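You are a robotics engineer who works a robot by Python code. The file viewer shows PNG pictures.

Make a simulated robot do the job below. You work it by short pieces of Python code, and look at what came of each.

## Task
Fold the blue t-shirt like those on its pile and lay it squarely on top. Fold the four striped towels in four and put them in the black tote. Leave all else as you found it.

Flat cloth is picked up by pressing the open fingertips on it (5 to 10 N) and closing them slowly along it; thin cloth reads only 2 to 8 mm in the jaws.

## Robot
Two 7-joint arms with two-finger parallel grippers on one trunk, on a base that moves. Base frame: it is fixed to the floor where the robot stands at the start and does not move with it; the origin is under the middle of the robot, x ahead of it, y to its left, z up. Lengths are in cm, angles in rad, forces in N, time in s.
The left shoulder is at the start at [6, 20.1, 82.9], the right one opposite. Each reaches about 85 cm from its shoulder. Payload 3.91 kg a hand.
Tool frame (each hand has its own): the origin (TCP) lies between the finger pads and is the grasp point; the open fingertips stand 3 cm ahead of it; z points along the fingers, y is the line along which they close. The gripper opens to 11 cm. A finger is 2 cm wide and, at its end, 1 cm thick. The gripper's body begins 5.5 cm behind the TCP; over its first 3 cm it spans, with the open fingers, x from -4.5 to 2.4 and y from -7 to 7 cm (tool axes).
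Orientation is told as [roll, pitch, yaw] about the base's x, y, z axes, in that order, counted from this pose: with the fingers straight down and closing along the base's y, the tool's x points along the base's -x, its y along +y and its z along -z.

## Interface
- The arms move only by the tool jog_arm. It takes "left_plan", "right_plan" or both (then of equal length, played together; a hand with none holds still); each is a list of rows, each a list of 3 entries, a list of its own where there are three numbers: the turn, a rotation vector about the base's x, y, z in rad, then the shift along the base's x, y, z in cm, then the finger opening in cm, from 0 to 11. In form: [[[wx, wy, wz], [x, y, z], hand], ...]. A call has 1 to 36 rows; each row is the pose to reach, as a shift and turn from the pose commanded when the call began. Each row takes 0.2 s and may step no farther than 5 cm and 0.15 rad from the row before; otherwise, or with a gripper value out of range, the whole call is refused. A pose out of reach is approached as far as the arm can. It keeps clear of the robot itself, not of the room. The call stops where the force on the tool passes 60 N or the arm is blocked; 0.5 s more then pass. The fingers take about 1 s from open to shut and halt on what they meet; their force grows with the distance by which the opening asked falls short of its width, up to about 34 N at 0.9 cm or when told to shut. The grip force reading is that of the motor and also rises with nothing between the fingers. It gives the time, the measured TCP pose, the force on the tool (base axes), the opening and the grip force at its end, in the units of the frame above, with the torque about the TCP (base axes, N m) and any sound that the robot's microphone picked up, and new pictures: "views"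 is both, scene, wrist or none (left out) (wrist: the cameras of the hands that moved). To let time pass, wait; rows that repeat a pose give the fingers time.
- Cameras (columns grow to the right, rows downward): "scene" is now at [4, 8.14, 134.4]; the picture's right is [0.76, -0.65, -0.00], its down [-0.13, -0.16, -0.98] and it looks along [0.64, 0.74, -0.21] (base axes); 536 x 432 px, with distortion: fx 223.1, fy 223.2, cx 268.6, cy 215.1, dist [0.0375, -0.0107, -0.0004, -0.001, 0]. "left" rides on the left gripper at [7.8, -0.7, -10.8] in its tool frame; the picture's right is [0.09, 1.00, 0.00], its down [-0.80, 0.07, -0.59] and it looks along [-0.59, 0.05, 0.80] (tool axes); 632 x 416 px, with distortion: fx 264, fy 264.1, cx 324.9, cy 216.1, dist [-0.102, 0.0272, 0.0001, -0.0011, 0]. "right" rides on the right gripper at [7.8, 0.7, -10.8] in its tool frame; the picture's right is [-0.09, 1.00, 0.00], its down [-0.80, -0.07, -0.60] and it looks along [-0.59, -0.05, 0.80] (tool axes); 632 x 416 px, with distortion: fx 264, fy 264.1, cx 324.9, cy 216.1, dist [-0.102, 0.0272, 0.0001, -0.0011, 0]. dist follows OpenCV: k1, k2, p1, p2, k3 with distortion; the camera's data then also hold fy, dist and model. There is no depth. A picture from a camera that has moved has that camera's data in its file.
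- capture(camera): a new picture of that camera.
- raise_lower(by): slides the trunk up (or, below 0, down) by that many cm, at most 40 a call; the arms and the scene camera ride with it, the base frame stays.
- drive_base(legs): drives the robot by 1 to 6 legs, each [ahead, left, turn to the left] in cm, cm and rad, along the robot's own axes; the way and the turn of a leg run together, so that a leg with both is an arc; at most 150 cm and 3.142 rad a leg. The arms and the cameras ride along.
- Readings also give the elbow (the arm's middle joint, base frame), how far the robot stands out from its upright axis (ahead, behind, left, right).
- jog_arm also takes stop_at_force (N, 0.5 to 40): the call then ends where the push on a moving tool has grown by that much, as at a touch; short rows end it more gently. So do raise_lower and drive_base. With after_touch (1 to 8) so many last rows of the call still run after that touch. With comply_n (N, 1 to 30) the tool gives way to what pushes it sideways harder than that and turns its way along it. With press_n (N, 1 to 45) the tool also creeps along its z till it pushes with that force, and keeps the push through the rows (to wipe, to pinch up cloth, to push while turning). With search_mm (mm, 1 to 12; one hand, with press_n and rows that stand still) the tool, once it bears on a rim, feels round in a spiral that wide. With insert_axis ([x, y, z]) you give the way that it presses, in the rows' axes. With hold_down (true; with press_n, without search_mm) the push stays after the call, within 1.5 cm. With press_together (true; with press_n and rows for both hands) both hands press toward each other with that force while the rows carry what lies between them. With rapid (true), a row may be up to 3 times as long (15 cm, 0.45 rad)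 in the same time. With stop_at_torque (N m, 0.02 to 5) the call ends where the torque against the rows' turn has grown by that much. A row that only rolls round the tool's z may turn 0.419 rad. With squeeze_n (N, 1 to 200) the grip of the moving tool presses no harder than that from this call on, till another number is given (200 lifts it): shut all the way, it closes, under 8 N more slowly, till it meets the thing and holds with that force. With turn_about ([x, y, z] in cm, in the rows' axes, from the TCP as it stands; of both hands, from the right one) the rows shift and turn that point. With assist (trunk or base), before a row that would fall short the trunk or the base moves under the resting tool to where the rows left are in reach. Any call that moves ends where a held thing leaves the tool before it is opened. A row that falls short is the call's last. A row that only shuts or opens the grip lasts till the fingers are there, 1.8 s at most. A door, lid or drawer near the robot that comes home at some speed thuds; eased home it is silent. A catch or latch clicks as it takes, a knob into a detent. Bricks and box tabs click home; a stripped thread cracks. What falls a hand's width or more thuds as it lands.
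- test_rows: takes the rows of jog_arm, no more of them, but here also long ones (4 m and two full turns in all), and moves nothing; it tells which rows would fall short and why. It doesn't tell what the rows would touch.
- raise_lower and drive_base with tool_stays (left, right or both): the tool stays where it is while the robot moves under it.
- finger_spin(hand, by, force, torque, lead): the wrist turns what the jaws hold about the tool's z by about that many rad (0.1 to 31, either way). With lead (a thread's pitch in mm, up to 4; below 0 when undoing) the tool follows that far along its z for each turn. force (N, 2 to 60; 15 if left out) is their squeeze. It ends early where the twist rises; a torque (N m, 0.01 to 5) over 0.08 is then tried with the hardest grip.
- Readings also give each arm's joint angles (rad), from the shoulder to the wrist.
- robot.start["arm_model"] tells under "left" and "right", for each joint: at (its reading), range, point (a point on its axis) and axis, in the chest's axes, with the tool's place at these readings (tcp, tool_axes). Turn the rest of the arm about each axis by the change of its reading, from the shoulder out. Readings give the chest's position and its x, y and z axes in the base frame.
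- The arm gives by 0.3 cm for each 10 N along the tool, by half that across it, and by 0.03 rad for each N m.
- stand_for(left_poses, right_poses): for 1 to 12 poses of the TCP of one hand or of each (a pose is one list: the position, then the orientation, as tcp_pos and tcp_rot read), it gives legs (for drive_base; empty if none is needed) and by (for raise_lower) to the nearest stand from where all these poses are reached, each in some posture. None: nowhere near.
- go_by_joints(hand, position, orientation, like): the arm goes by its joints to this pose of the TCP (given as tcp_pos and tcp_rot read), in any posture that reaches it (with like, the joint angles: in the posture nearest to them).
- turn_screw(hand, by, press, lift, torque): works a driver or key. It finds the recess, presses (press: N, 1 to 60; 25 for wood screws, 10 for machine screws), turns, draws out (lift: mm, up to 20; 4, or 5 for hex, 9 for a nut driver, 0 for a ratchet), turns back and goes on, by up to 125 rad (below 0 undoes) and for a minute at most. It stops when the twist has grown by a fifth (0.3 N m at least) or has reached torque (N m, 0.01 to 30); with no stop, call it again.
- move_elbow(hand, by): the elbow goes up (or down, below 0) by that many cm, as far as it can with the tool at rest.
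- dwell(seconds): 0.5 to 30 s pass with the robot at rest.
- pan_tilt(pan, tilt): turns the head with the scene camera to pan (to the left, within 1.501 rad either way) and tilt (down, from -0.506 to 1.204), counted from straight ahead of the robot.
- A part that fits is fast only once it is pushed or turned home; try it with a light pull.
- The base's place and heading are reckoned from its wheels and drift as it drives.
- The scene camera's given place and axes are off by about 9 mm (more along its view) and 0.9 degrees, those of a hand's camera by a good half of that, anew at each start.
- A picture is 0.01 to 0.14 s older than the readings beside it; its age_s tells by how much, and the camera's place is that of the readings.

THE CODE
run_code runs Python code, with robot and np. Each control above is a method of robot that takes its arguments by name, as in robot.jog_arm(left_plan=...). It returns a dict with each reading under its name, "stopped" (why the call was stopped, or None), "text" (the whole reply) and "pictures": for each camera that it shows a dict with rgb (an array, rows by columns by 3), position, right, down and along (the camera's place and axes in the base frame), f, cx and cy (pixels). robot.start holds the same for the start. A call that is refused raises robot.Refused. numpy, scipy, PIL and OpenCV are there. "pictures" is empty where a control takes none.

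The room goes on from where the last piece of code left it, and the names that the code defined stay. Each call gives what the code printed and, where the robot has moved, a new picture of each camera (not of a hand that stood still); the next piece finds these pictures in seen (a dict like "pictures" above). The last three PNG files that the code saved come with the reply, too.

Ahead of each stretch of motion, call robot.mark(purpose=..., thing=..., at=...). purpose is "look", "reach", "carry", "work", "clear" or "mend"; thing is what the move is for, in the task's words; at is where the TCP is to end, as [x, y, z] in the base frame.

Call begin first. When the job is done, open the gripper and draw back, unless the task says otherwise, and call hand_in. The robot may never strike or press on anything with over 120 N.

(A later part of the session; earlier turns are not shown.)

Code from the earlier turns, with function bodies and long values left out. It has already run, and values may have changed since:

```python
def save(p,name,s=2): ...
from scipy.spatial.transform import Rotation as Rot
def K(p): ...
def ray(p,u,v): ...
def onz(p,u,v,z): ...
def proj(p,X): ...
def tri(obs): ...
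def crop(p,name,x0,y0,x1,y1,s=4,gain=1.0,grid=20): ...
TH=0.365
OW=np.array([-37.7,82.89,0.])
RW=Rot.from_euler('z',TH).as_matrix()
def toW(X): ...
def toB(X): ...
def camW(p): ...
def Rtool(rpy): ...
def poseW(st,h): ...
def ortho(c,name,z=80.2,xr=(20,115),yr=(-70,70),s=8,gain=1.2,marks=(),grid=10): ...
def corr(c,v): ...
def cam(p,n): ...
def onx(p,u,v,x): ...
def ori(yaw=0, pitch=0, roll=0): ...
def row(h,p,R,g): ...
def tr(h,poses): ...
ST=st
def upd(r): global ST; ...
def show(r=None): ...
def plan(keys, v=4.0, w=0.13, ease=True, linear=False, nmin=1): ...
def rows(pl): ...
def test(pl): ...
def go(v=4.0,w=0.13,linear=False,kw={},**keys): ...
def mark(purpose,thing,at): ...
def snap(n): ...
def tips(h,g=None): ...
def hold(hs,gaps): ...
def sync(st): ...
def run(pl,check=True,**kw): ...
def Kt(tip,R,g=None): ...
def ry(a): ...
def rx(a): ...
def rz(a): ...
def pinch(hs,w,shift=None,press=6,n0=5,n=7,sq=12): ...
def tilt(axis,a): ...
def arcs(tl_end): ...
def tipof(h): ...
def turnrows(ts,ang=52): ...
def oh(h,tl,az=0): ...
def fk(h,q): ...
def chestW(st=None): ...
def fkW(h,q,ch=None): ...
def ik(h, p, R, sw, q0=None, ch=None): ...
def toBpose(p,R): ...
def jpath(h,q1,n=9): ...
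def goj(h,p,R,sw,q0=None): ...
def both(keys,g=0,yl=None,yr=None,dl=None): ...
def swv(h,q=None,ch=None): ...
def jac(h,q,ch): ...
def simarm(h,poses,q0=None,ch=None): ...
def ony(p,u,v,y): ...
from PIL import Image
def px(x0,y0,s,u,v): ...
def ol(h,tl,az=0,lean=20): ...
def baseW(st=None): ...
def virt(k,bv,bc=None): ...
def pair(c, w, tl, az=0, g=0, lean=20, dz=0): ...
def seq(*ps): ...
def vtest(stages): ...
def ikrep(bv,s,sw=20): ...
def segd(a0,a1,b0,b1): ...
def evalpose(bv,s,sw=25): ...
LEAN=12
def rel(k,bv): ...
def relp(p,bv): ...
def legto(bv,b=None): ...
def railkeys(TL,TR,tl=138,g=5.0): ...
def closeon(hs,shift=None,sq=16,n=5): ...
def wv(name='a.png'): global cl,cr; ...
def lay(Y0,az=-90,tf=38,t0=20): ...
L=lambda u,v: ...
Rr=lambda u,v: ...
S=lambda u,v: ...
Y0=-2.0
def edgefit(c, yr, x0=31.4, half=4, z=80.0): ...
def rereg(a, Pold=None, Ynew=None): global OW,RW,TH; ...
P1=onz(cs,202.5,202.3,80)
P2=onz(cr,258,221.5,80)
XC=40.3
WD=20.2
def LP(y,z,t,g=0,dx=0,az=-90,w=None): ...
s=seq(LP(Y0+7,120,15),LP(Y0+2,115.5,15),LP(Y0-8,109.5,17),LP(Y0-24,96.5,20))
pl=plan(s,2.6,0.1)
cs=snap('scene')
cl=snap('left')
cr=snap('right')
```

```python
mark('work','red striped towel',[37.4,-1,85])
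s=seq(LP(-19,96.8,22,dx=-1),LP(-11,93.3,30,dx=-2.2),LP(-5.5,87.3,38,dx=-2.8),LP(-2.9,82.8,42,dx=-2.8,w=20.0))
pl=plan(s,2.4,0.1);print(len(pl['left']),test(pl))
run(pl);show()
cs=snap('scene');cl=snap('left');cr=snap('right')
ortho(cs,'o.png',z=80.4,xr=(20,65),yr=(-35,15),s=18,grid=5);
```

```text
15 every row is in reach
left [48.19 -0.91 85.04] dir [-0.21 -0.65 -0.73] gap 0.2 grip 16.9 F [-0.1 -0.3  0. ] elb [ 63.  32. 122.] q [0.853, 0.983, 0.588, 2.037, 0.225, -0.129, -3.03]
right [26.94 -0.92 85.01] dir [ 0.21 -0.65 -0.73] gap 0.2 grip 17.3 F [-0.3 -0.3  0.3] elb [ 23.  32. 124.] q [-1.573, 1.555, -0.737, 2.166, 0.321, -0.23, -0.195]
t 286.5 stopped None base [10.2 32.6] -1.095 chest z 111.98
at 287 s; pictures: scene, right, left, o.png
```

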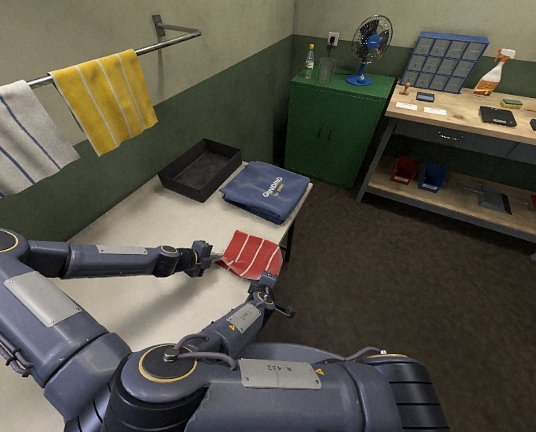

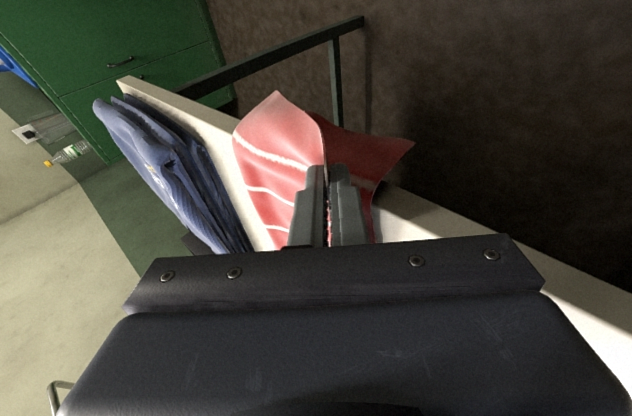

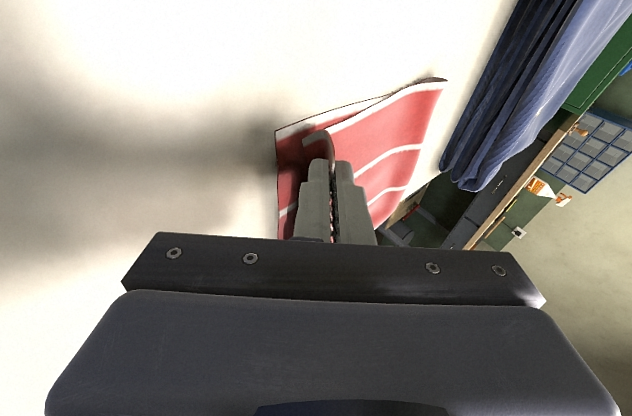

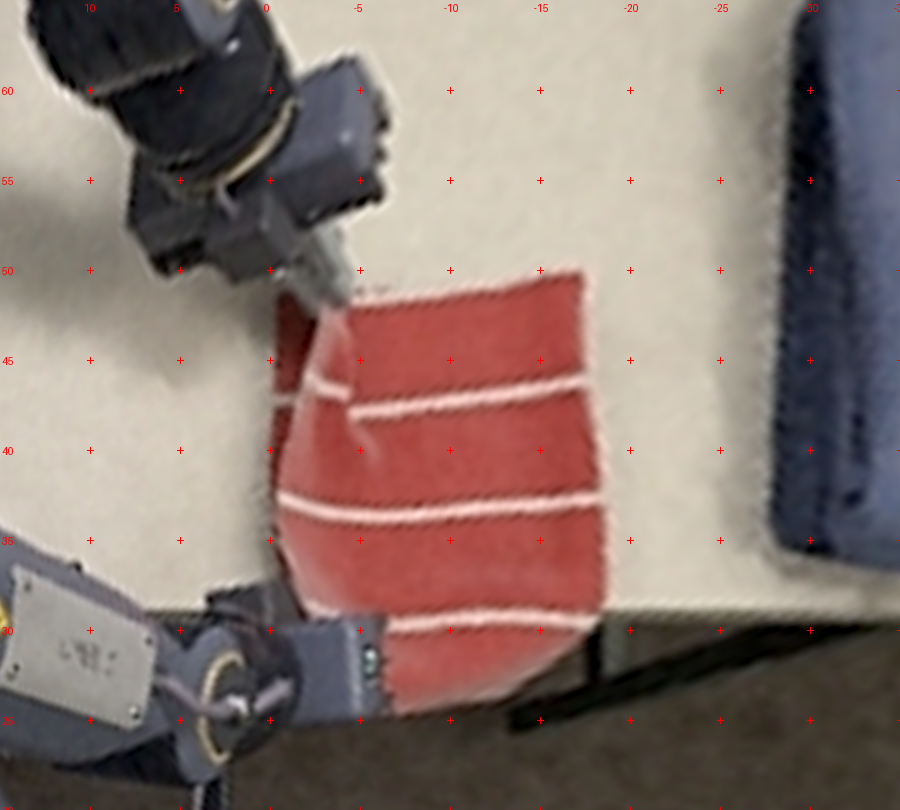

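```python
s=seq(LP(-2.0,82.7,42,dx=-2.1,w=20.0))
pl=plan(s,1.0,0.1);print(test(pl));run(pl)
mark('clear','red striped towel',[38,3,90])
r=run(hold(['left','right'],[2.2]),check=False,squeeze_n=200)
s=seq(LP(0.3,83.8,40,g=3.0,dx=-2.1,w=20.0),LP(1.5,88,30,g=4.0,dx=-1.5,w=20.5),LP(0,96,15,g=5,dx=-1,w=22))
pl=plan(s,2.5,0.1);print(test(pl));run(pl);show()
cs=snap('scene');cl=snap('left');cr=snap('right')
ortho(cs,'o.png',z=80.4,xr=(20,65),yr=(-35,15),s=18,grid=5);
```

```text
every row is in reach
every row is in reach
left [50.87  0.69 98.71] dir [-0.21 -0.26 -0.94] gap 4.99 grip 0.0 F [-0.  -0.1 -0.1] elb [ 50.  29. 139.] q [0.222, 0.48, 0.11, 1.852, -0.12, 0.675, -2.135]
right [27.6   0.74 98.81] dir [ 0.21 -0.25 -0.94] gap 5.02 grip 0.1 F [0.  0.1 0. ] elb [  8.  18. 143.] q [-1.292, 0.73, -0.691, 2.14, 0.056, 0.332, -0.487]
t 292.1 stopped None base [10.2 32.6] -1.095 chest z 111.88
at 292 s; pictures: scene, right, left, o.png
```

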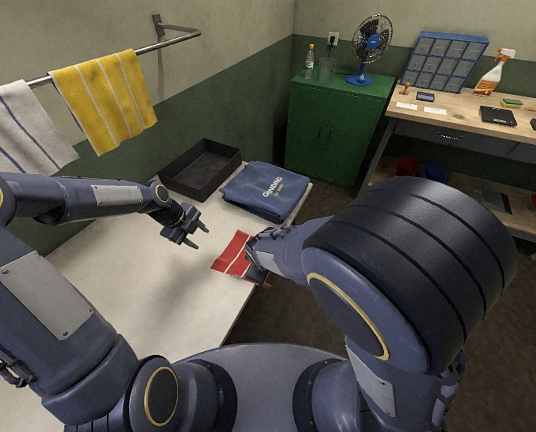

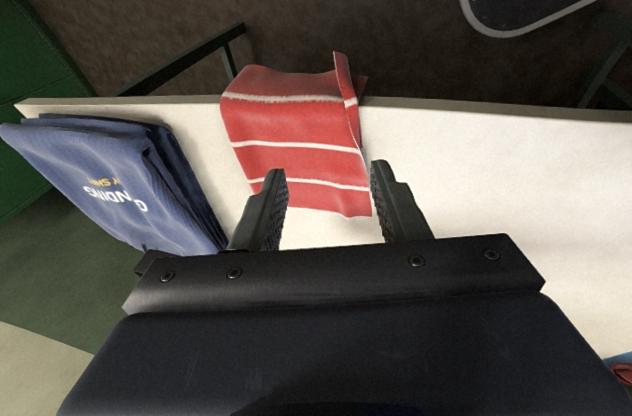

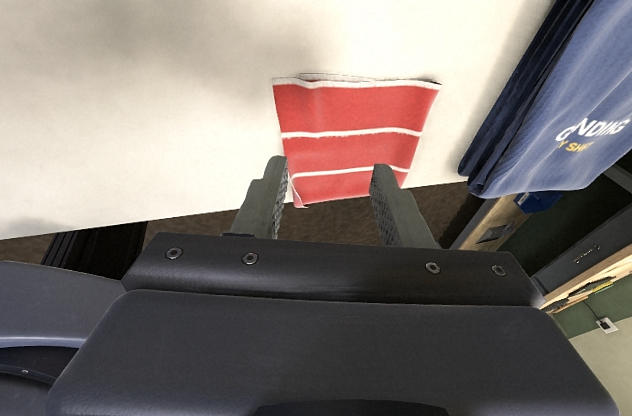

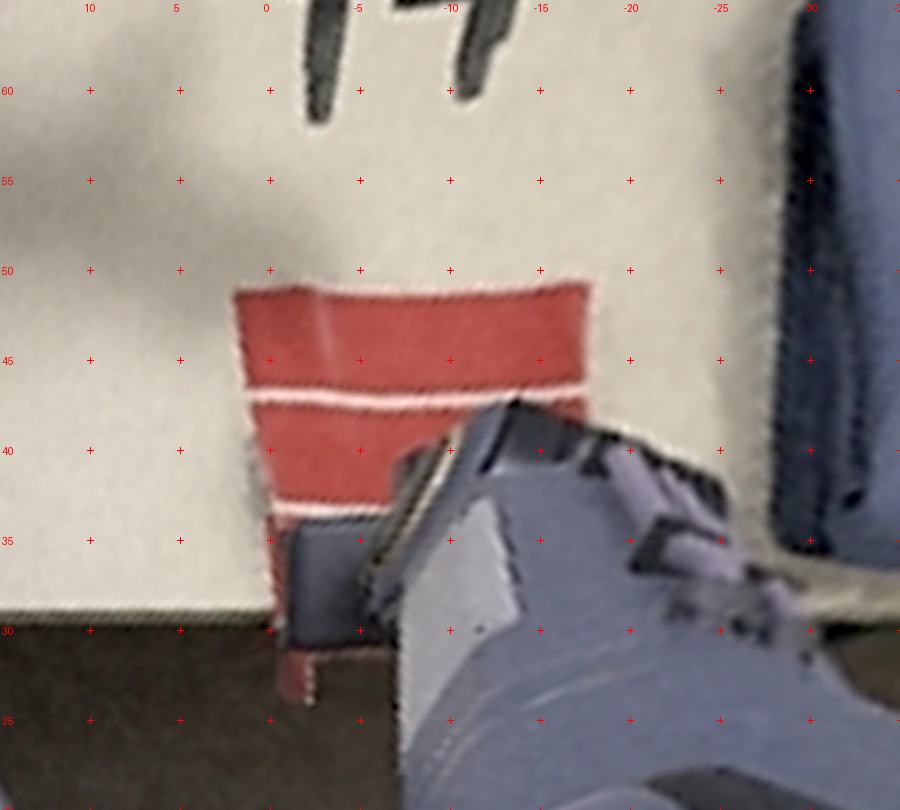

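```python
crop(cr,'a.png',200,30,400,230,6,gain=1.3)
crop(cl,'b.png',250,55,460,225,6,gain=1.1)
ortho(cl,'o.png',z=80.4,xr=(20,60),yr=(-30,10),s=20,grid=5);
```

```text
at 292 s; pictures: a.png, b.png, o.png
```

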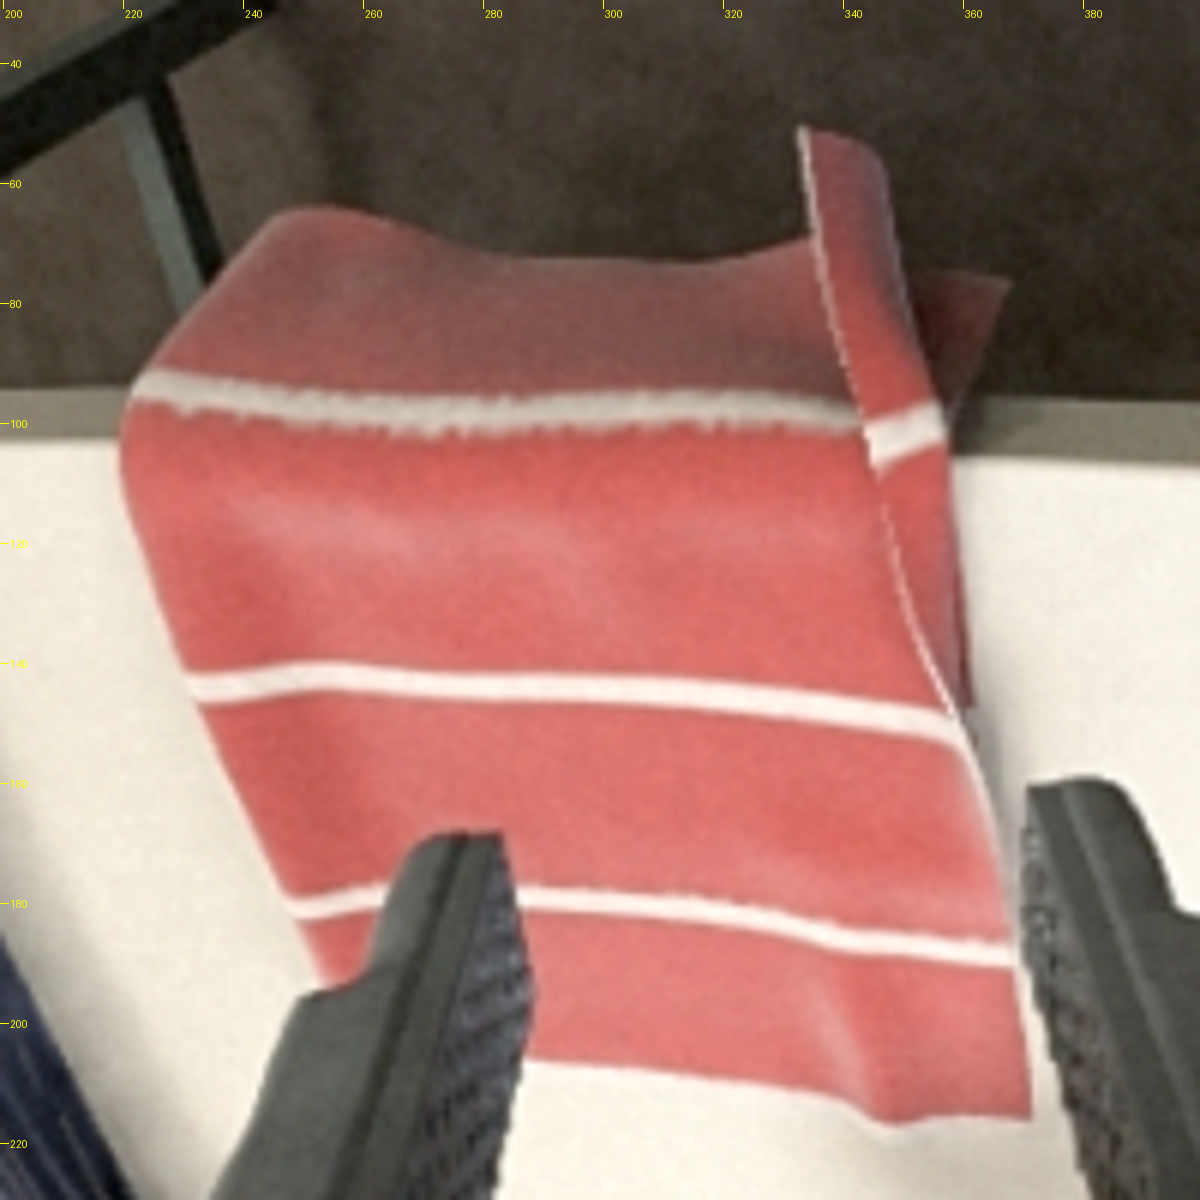

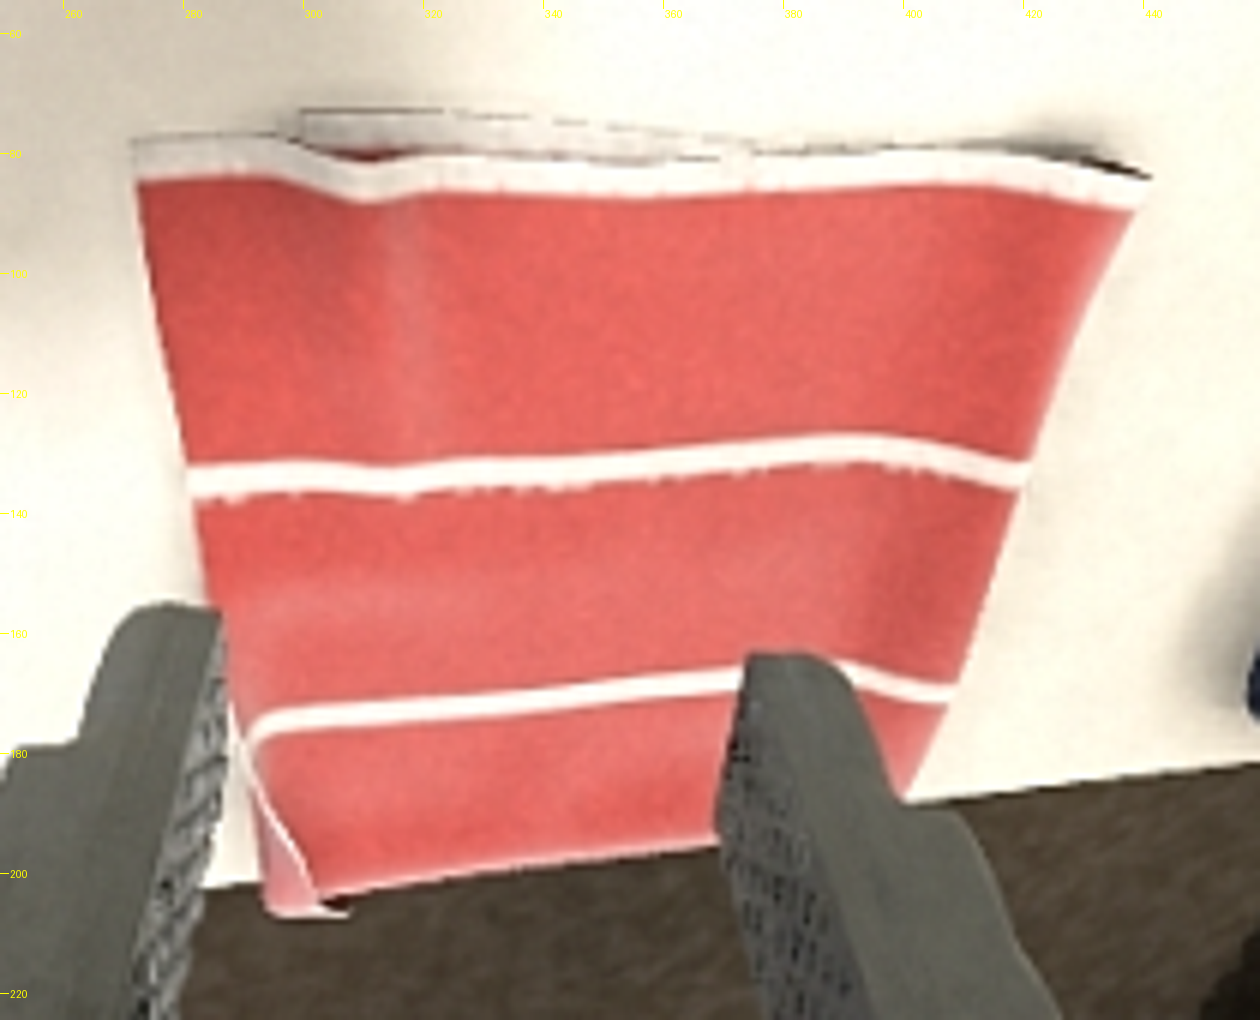

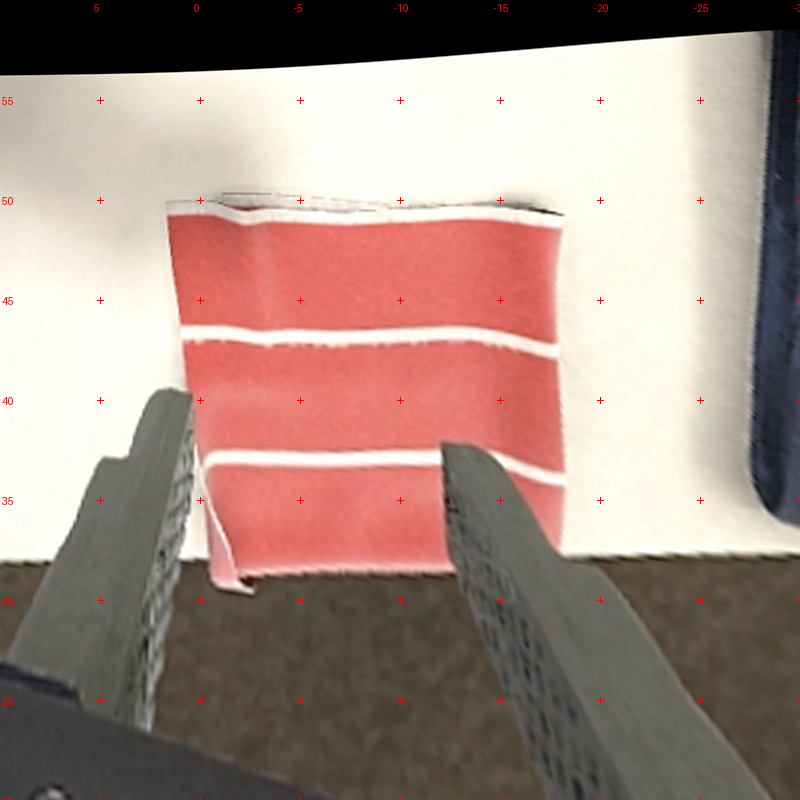

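```python
mark('reach','red striped towel',[27,-9.5,78])
B2=np.array([-29,-9.5,0.]);print(legto(B2))
r=upd(robot.drive_base(legs=[legto(B2)]));show()
cs=snap('scene');cl=snap('left');cr=snap('right')
Image.fromarray(cs['rgb']).resize((1072,864),Image.LANCZOS).save('s.png')
print(edgefit(cs,(-25,55)),edgefit(cl,(-25,55)),edgefit(cr,(-28,40)))
```

```text
[-12.16170367320285, -59.21150100980668, 1.0947928416683872]
left [18.39 13.16 98.77] dir [ 0.14 -0.3  -0.94] gap 4.99 grip 0.1 F [ 0.1 -0.1 -0.2] elb [ -7.  25. 139.] q [0.22, 0.48, 0.11, 1.85, -0.12, 0.675, -2.133]
right [ 7.72 -7.5  98.82] dir [ 0.32  0.07 -0.94] gap 5.02 grip 0.0 F [-0.1 -0.2  0.1] elb [-16. -17. 143.] q [-1.292, 0.73, -0.691, 2.142, 0.056, 0.332, -0.487]
t 295.8 stopped None base [-28.2  -8.4] -0.001 chest z 111.89
  ! cut short: leg 1
(array([9.00000e-03, 3.09184e+01]), 35, 0.03) (array([ 0.0321, 30.5875]), 35, 0.55) (array([-1.50000e-03,  3.17426e+01]), 34, 0.6)
at 296 s; pictures: scene, right, left, s.png
```

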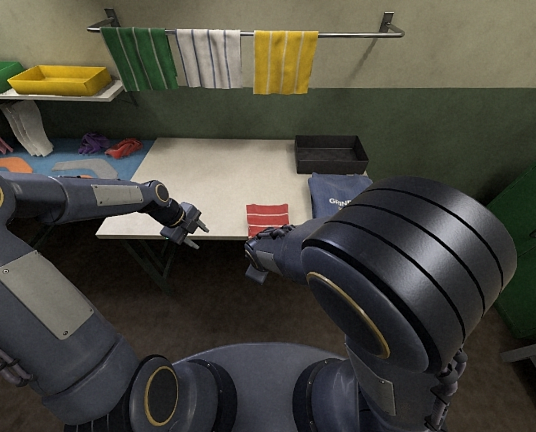

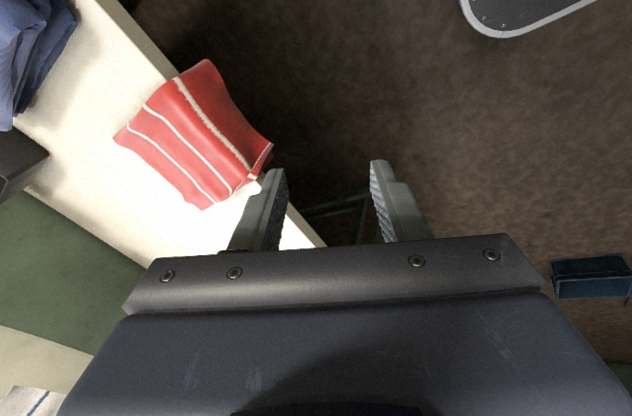

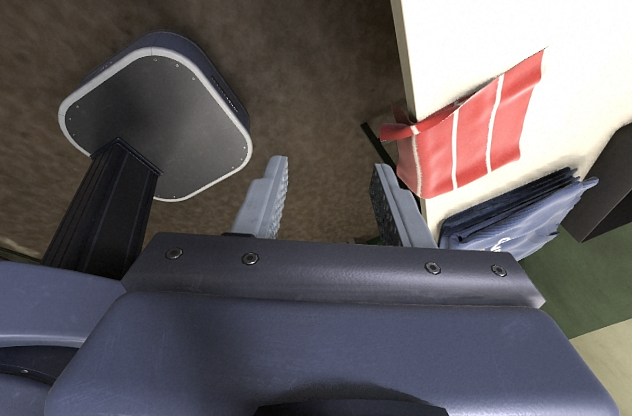

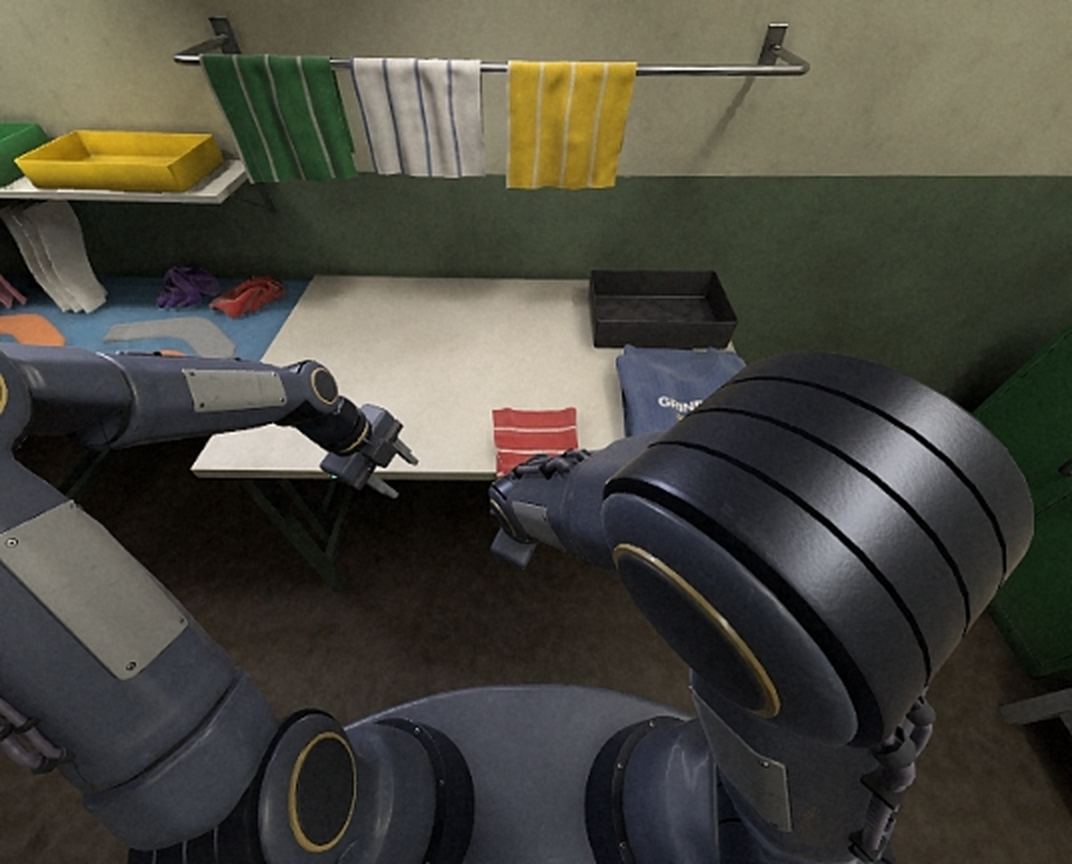

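```python
P1=onz(cs,296.5,173.3,80);print(P1)
rereg([0.009,30.98],P1,-24.6)
cs=snap('scene');cl=snap('left');cr=snap('right')
crop(cl,'a.png',360,35,560,215,6,gain=1.3)
crop(cr,'b.png',100,45,300,225,6,gain=1.3)
```

```text
[ 71.6991139  -24.47600932  80.        ]
base now [-27.7  -9.5   0.5]
at 296 s; pictures: a.png, b.png
```

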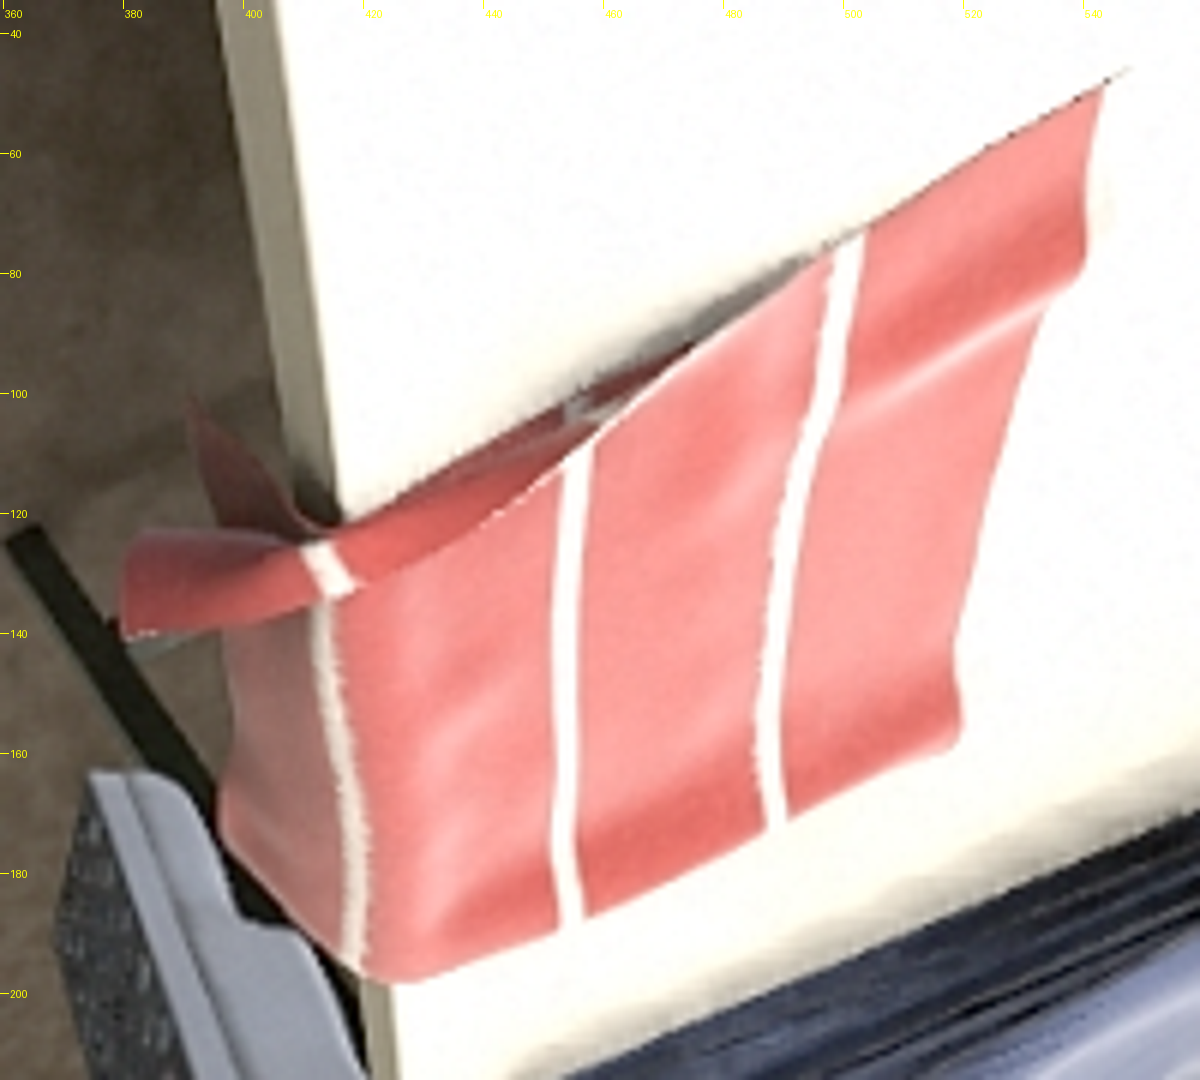

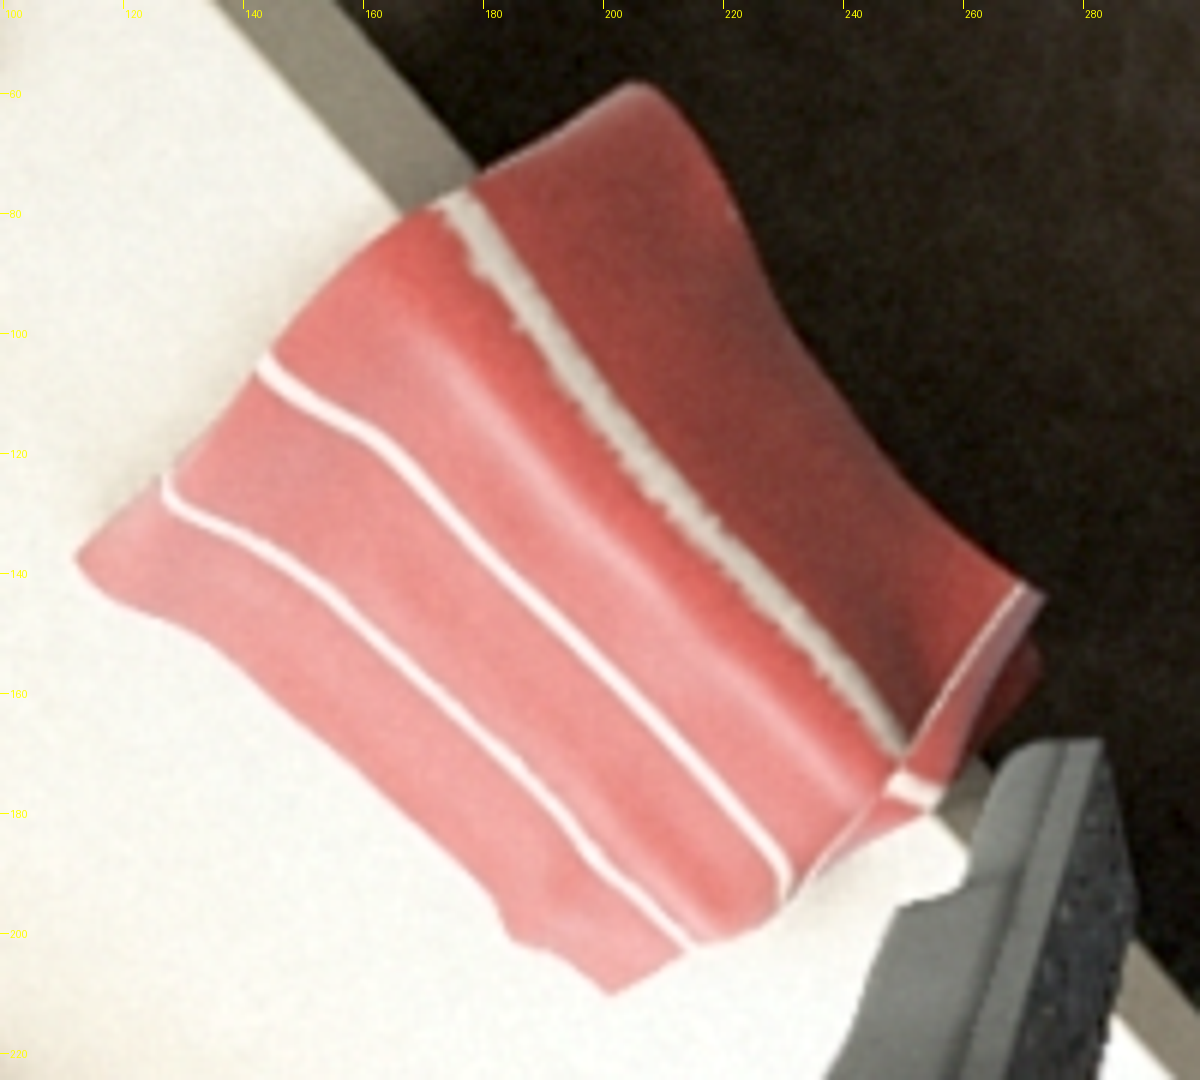

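```python
L=lambda u,v:(cl,*px(360,35,6,u,v));Rr=lambda u,v:(cr,*px(100,45,6,u,v))
for n,o in dict(topcorner=[L(123,641),Rr(1022,582)],curl=[L(130,540),Rr(1046,597)],botcorner=[L(190,398),Rr(1042,668)],fold=[L(222,830),Rr(640,82)],stripeH=[L(345,590),Rr(895,778)],stripeF=[L(350,965),Rr(460,195)],s2F=[L(572,925),Rr(265,362)],farF=[L(960,738),Rr(76,558)],farH=[L(1103,86),Rr(612,995)]).items():
    X,e=tri(o);print(n,X.round(1),np.round(e,2))
for z in(74.5,75,75.5,76,77):print(onz(*Rr(850,405),z).round(1),onz(*L(235,720),z).round(1))
```

```text
topcorner [26.9 -4.8 76.8] [0.17 0.17]
curl [28.2 -3.5 74.9] [0.16 0.16]
botcorner [30.8 -1.2 73.8] [0.19 0.19]
fold [ 29.8 -18.3  72.5] [0.64 0.64]
stripeH [31.2 -2.9 80.5] [0.13 0.13]
stripeF [ 30.7 -18.6  79.1] [0.24 0.24]
s2F [ 36.9 -18.7  81.1] [0.29 0.29]
farF [ 49.8 -18.7  80.8] [0.32 0.32]
farH [49.3  0.6 80.1] [0.24 0.24]
[ 29.9 -10.1  74.5] [ 29.8 -11.2  74.5]
[ 29.5 -10.2  75. ] [ 29.7 -10.7  75. ]
[ 29.1 -10.3  75.5] [ 29.5 -10.2  75.5]
[ 28.6 -10.4  76. ] [29.4 -9.7 76. ]
[ 27.8 -10.5  77. ] [29.1 -8.7 77. ]
at 296 s; pictures: none, as the robot has not moved
```

```python
LE2=18
def K2(h,x,y,z,t,g,lean=None): return Kt([x,y,z],ol(h,t,0,LE2 if lean is None else lean),g)
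def P2(x,z,t,g,yl,yr): return dict(left=K2('left',x,yl,z,t,g),right=K2('right',x,yr,z,t,g))
def dzs(s,dz): return {h:[(k[0]+[0,0,dz],k[1],k[2]) for k in s[h]] for h in s}
for dz in(0,8,14,20):
  for t in(115,125):
    s=seq(P2(18,90,45,6,0,-19),P2(22,78,90,6,-4,-17.5),P2(25,71.5,t-5,6,-7.5,-16.3),P2(30.6,74.8,t,6,-7.5,-16.3),P2(30.6,74.8,t,6,-3.5,-16.3),P2(29.5,77,t,0,-3.5,-16.3))
    print(dz,t,robot.test_rows(**rows(dzs(s,dz)))['text'][:330])
```

```text
0 115 left hand would fall short: row 3, 4 (row 3: joint 2 at its end (1 is at the shoulder); short by 1.3 cm and 0.052 rad; another posture of the arm reaches the last pose; with assist the robot looks for a place from which the rows are in reach)
0 125 left hand would fall short: row 3, 4, 5, 6 (row 3: joint 2 at its end (1 is at the shoulder); short by 2.9 cm and 0.175 rad; the last pose is in reach with the trunk moved by -5.0 cm; with assist the robot looks for a place from which the rows are in reach)
right hand would fall short: row 3, 4, 5 (row 3: joint 2 at its end (1 i
8 115 every row is in reach
8 125 every row is in reach
14 115 every row is in reach
14 125 every row is in reach
20 115 every row is in reach
20 125 every row is in reach
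at 296 s; pictures: scene
```

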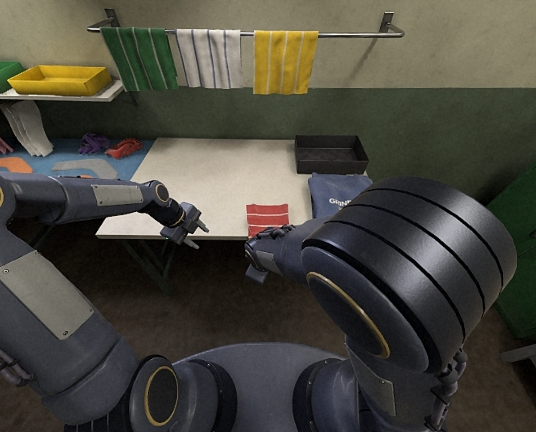

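```python
r=upd(robot.raise_lower(by=-10))
s=seq(P2(18,83,45,6,1,-19),P2(21,75.5,90,6,-4,-17.5),P2(24.5,71.8,120,6,-7.5,-16.3))
pl=plan(s,4,0.14);print(len(pl['left']),test(pl));run(pl);show();wv()
```

```text
16 every row is in reach
left [22.05 -6.57 70.33] dir [ 0.83 -0.3   0.48] gap 5.89 grip 0.0 F [ 0.2 -0.6  0. ] elb [ 9. 14. 88.] q [0.234, 1.929, 0.086, 1.36, -0.829, -1.965, -2.267]
right [ 22.07 -17.21  70.28] dir [0.82 0.31 0.47] gap 5.92 grip 0.0 F [ 0.9 -1.   0.3] elb [  5. -42.  86.] q [0.581, 1.901, 0.25, 1.407, -1.211, -1.766, -2.356]
t 303.8 stopped None base [-27.7  -9.5] 0.008 chest z 101.91
at 304 s; pictures: scene, right, left, a.png
```

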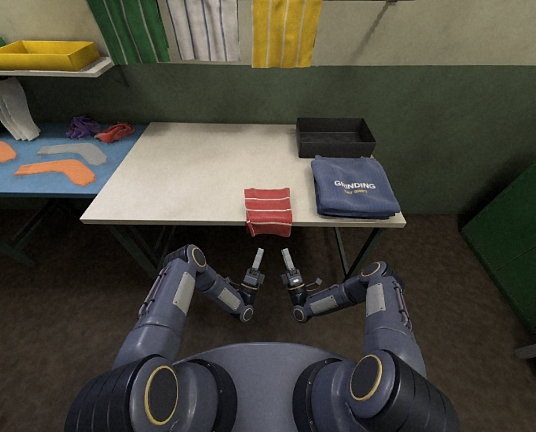

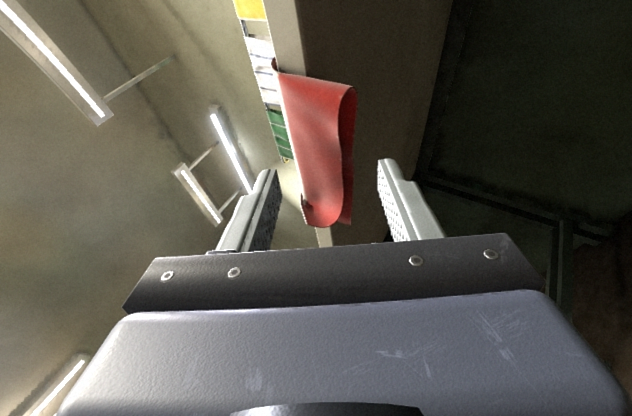

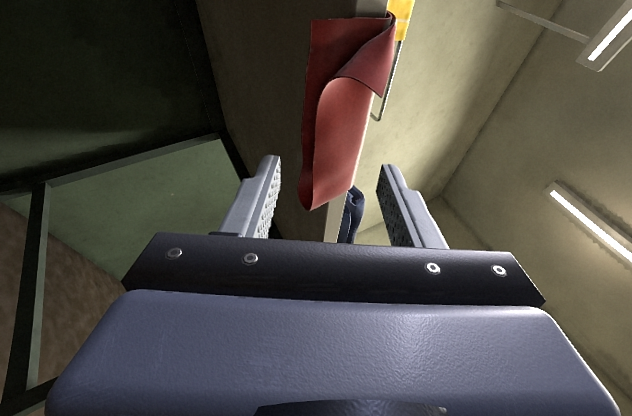

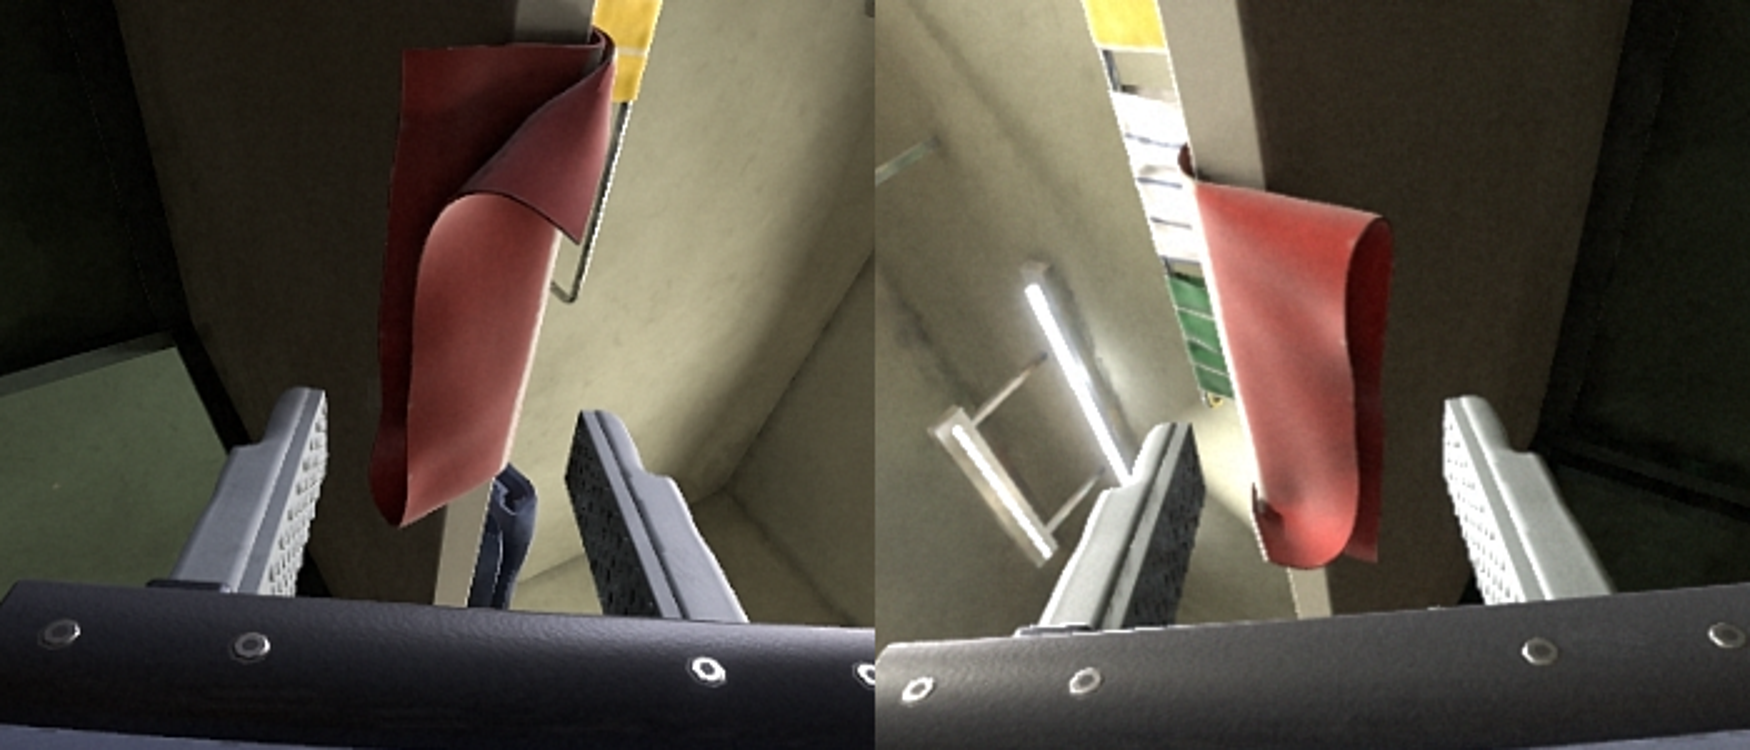

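```python
L=lambda u,v:(cl,*px(150,0,2.5,u,v));Rr=lambda u,v:(cr,*px(150,0,2.5,u-875,v))
for n,o in dict(topcorner=[L(579,243),Rr(1268,561)],botcorner=[L(403,50),Rr(1378,561)],fold=[L(399,527),Rr(1382,215)]).items():
    X,e=tri(o);print(n,X.round(1),np.round(e,2))
# edges of the layers by matching the two outlines
def curve3(cA,A,cB,B):
    B=np.array(B,float);t=np.linspace(0,len(B)-1,200);Bi=np.stack([np.interp(t,np.arange(len(B)),B[:,k]) for k in(0,1)],1);out=[]
    for a in A:
        rs=[tri([cA(*a),cB(*b)]) for b in Bi];i=int(np.argmin([r[1][0] for r in rs]));print(rs[i][0].round(1),round(rs[i][1][0],2))
for y in(-3,-5,-7,-9):print(y,[ony(*L(*a),y).round(1) for a in[(403,50),(392,170),(470,193),(430,235),(415,300)]])
for y in(-16,-17,-18):print(y,[ony(*Rr(*a),y).round(1) for a in[(1382,215),(1350,255),(1392,250),(1350,340)]])
print([onx(*L(*a),31.4).round(1) for a in[(517,10),(594,10)]],[onx(*Rr(*a),31.4).round(1) for a in[(1237,10),(1158,10)]])
```

```text
topcorner [27.  -4.9 76.7] [0. 0.]
botcorner [31.  -1.5 73.5] [0.03 0.03]
fold [ 30.2 -19.   73.2] [0.44 0.44]
-3 [array([35.2, -3. , 75.7]), array([28.4, -3. , 72. ]), array([26.9, -3. , 73.1]), array([25.7, -3. , 71.5]), array([23.9, -3. , 70.3])]
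-5 [array([41.1, -5. , 78.7]), array([32.2, -5. , 74. ]), array([30.3, -5. , 75.4]), array([28.7, -5. , 73.3]), array([26.4, -5. , 71.7])]
-7 [array([47. , -7. , 81.8]), array([36.1, -7. , 75.9]), array([33.7, -7. , 77.7]), array([31.8, -7. , 75.1]), array([29. , -7. , 73.1])]
-9 [array([52.9, -9. , 84.8]), array([39.9, -9. , 77.8]), array([37.1, -9. , 79.9]), array([34.9, -9. , 76.9]), array([31.5, -9. , 74.5])]
-16 [array([ 35.6, -16. ,  75.2]), array([ 32.8, -16. ,  75.1]), array([ 33.6, -16. ,  74. ]), array([ 28.8, -16. ,  73.1])]
-17 [array([ 33.9, -17. ,  74.4]), array([ 31.3, -17. ,  74.3]), array([ 32. , -17. ,  73.3]), array([ 27.6, -17. ,  72.5])]
-18 [array([ 32.1, -18. ,  73.6]), array([ 29.8, -18. ,  73.5]), array([ 30.5, -18. ,  72.6]), array([ 26.5, -18. ,  71.9])]
[array([31.4, -1. , 76.9]), array([31.4, -1.1, 79.3])] [array([ 31.4, -23.2,  77.2]), array([ 31.4, -23.1,  79.7])]
at 304 s; pictures: none, as the robot has not moved
```

```python
s=seq(P2(28.3,72.6,124,6,-7.8,-16.3),P2(30.5,73.85,125,6,-7.5,-16.3),P2(30.7,73.85,125,6,-3.7,-16.3))
pl=plan(s,1.6,0.1);print(len(pl['left']),test(pl));run(pl);show();wv()
```

```text
8 every row is in reach
left [28.32 -2.71 72.22] dir [ 0.78 -0.31  0.54] gap 5.89 grip 0.1 F [ 0.3 -0.7 -0.1] elb [ 9. 16. 89.] q [0.302, 1.861, 0.11, 1.203, -0.901, -1.854, -2.15]
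right [ 28.38 -17.24  72.2 ] dir [0.78 0.31 0.54] gap 5.92 grip 0.1 F [ 0.8 -0.9  0.5] elb [  6. -41.  87.] q [0.508, 1.887, 0.321, 1.216, -1.185, -1.702, -2.244]
t 305.7 stopped None base [-27.7  -9.5] 0.008 chest z 101.83
at 306 s; pictures: scene, right, left, a.png
```

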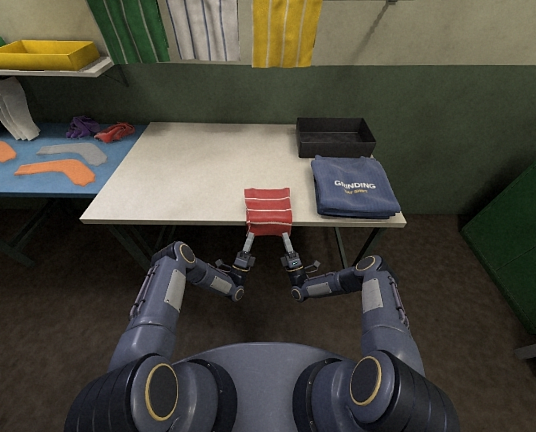

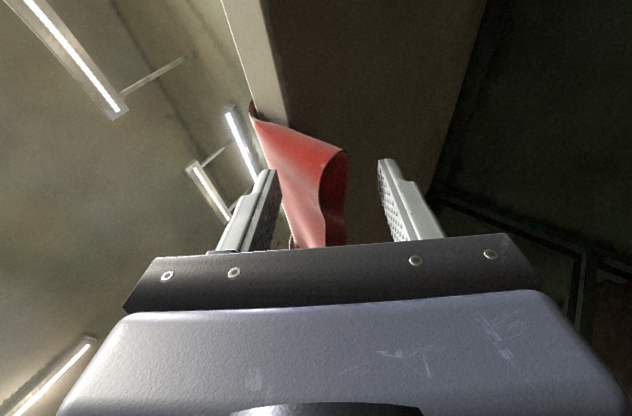

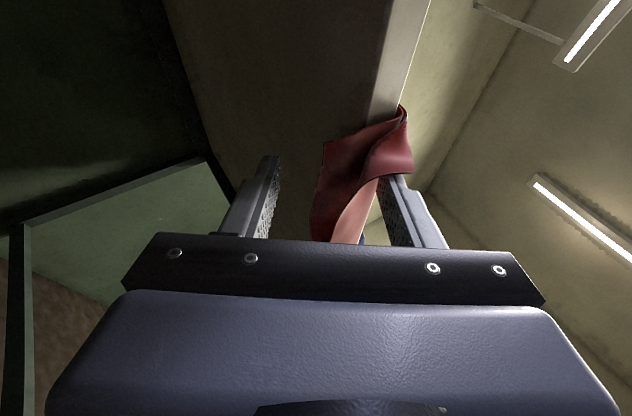

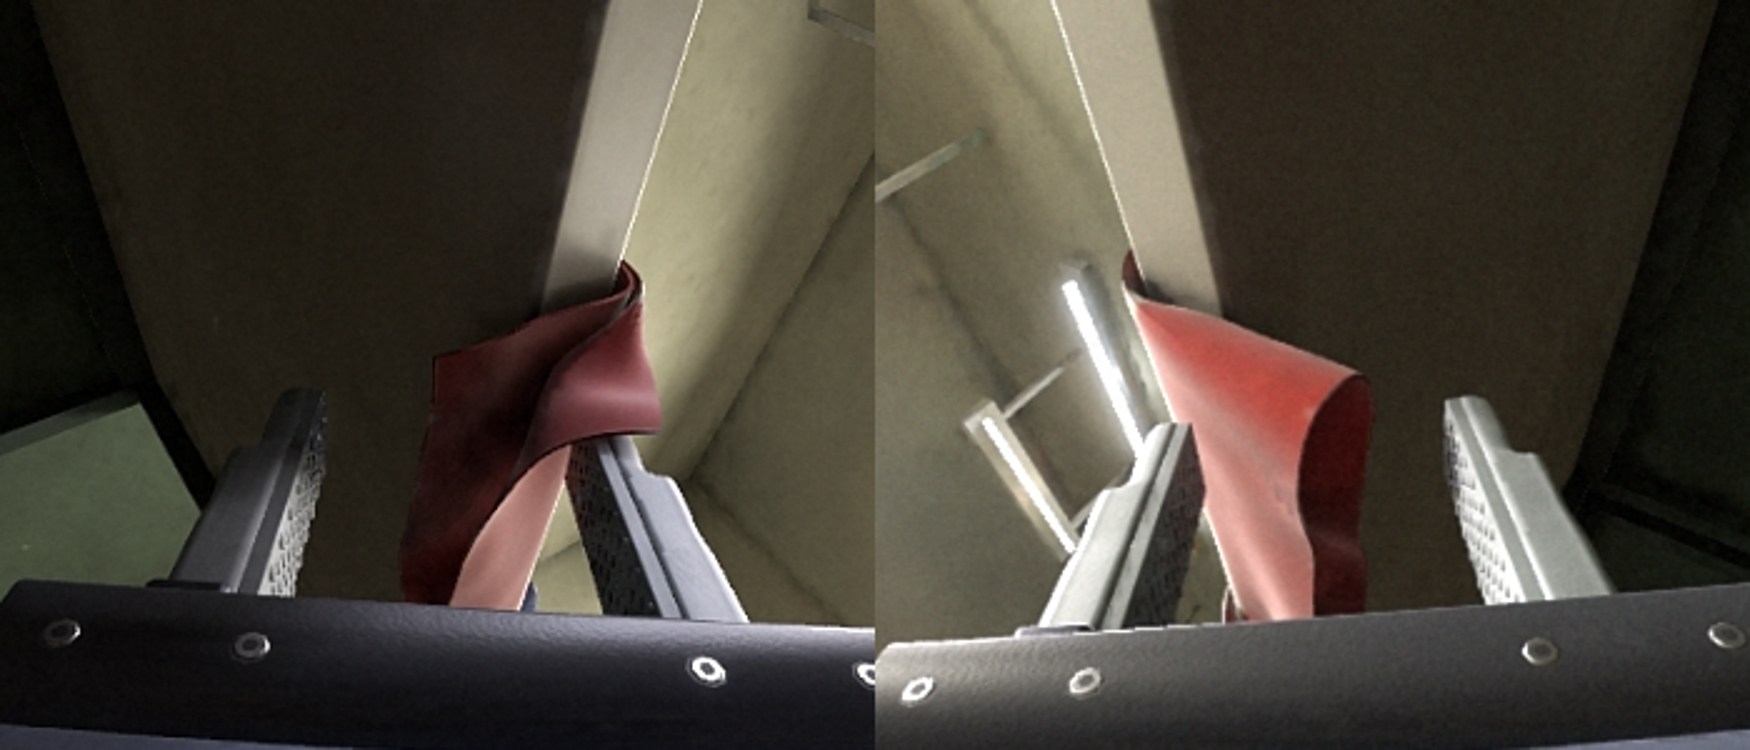

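```python
s=seq(P2(29.6,75.5,125,1.8,-3.4,-16.3))
pl=plan(s,1.0,0.1,nmin=4);run(pl)
s=seq(P2(29.3,76.0,125,0,-3.4,-16.3))
pl={h:[s[h][0]]*2 for h in s};r=run(pl,check=False,squeeze_n=16);show();wv()
```

```text
left [26.98 -2.45 74.36] dir [ 0.78 -0.31  0.55] gap 0.23 grip 33.7 F [ 0.1 -0.6  0. ] elb [ 8. 19. 90.] q [0.372, 1.812, 0.188, 1.325, -1.012, -1.836, -2.244]
right [ 26.97 -17.17  74.38] dir [0.78 0.31 0.55] gap 0.2 grip 16.3 F [ 0.9 -1.1  0.2] elb [  7. -42.  88.] q [0.518, 1.831, 0.319, 1.34, -1.187, -1.726, -2.313]
t 308.6 stopped None base [-27.7  -9.5] 0.008 chest z 101.95
at 309 s; pictures: scene, right, left, a.png
```

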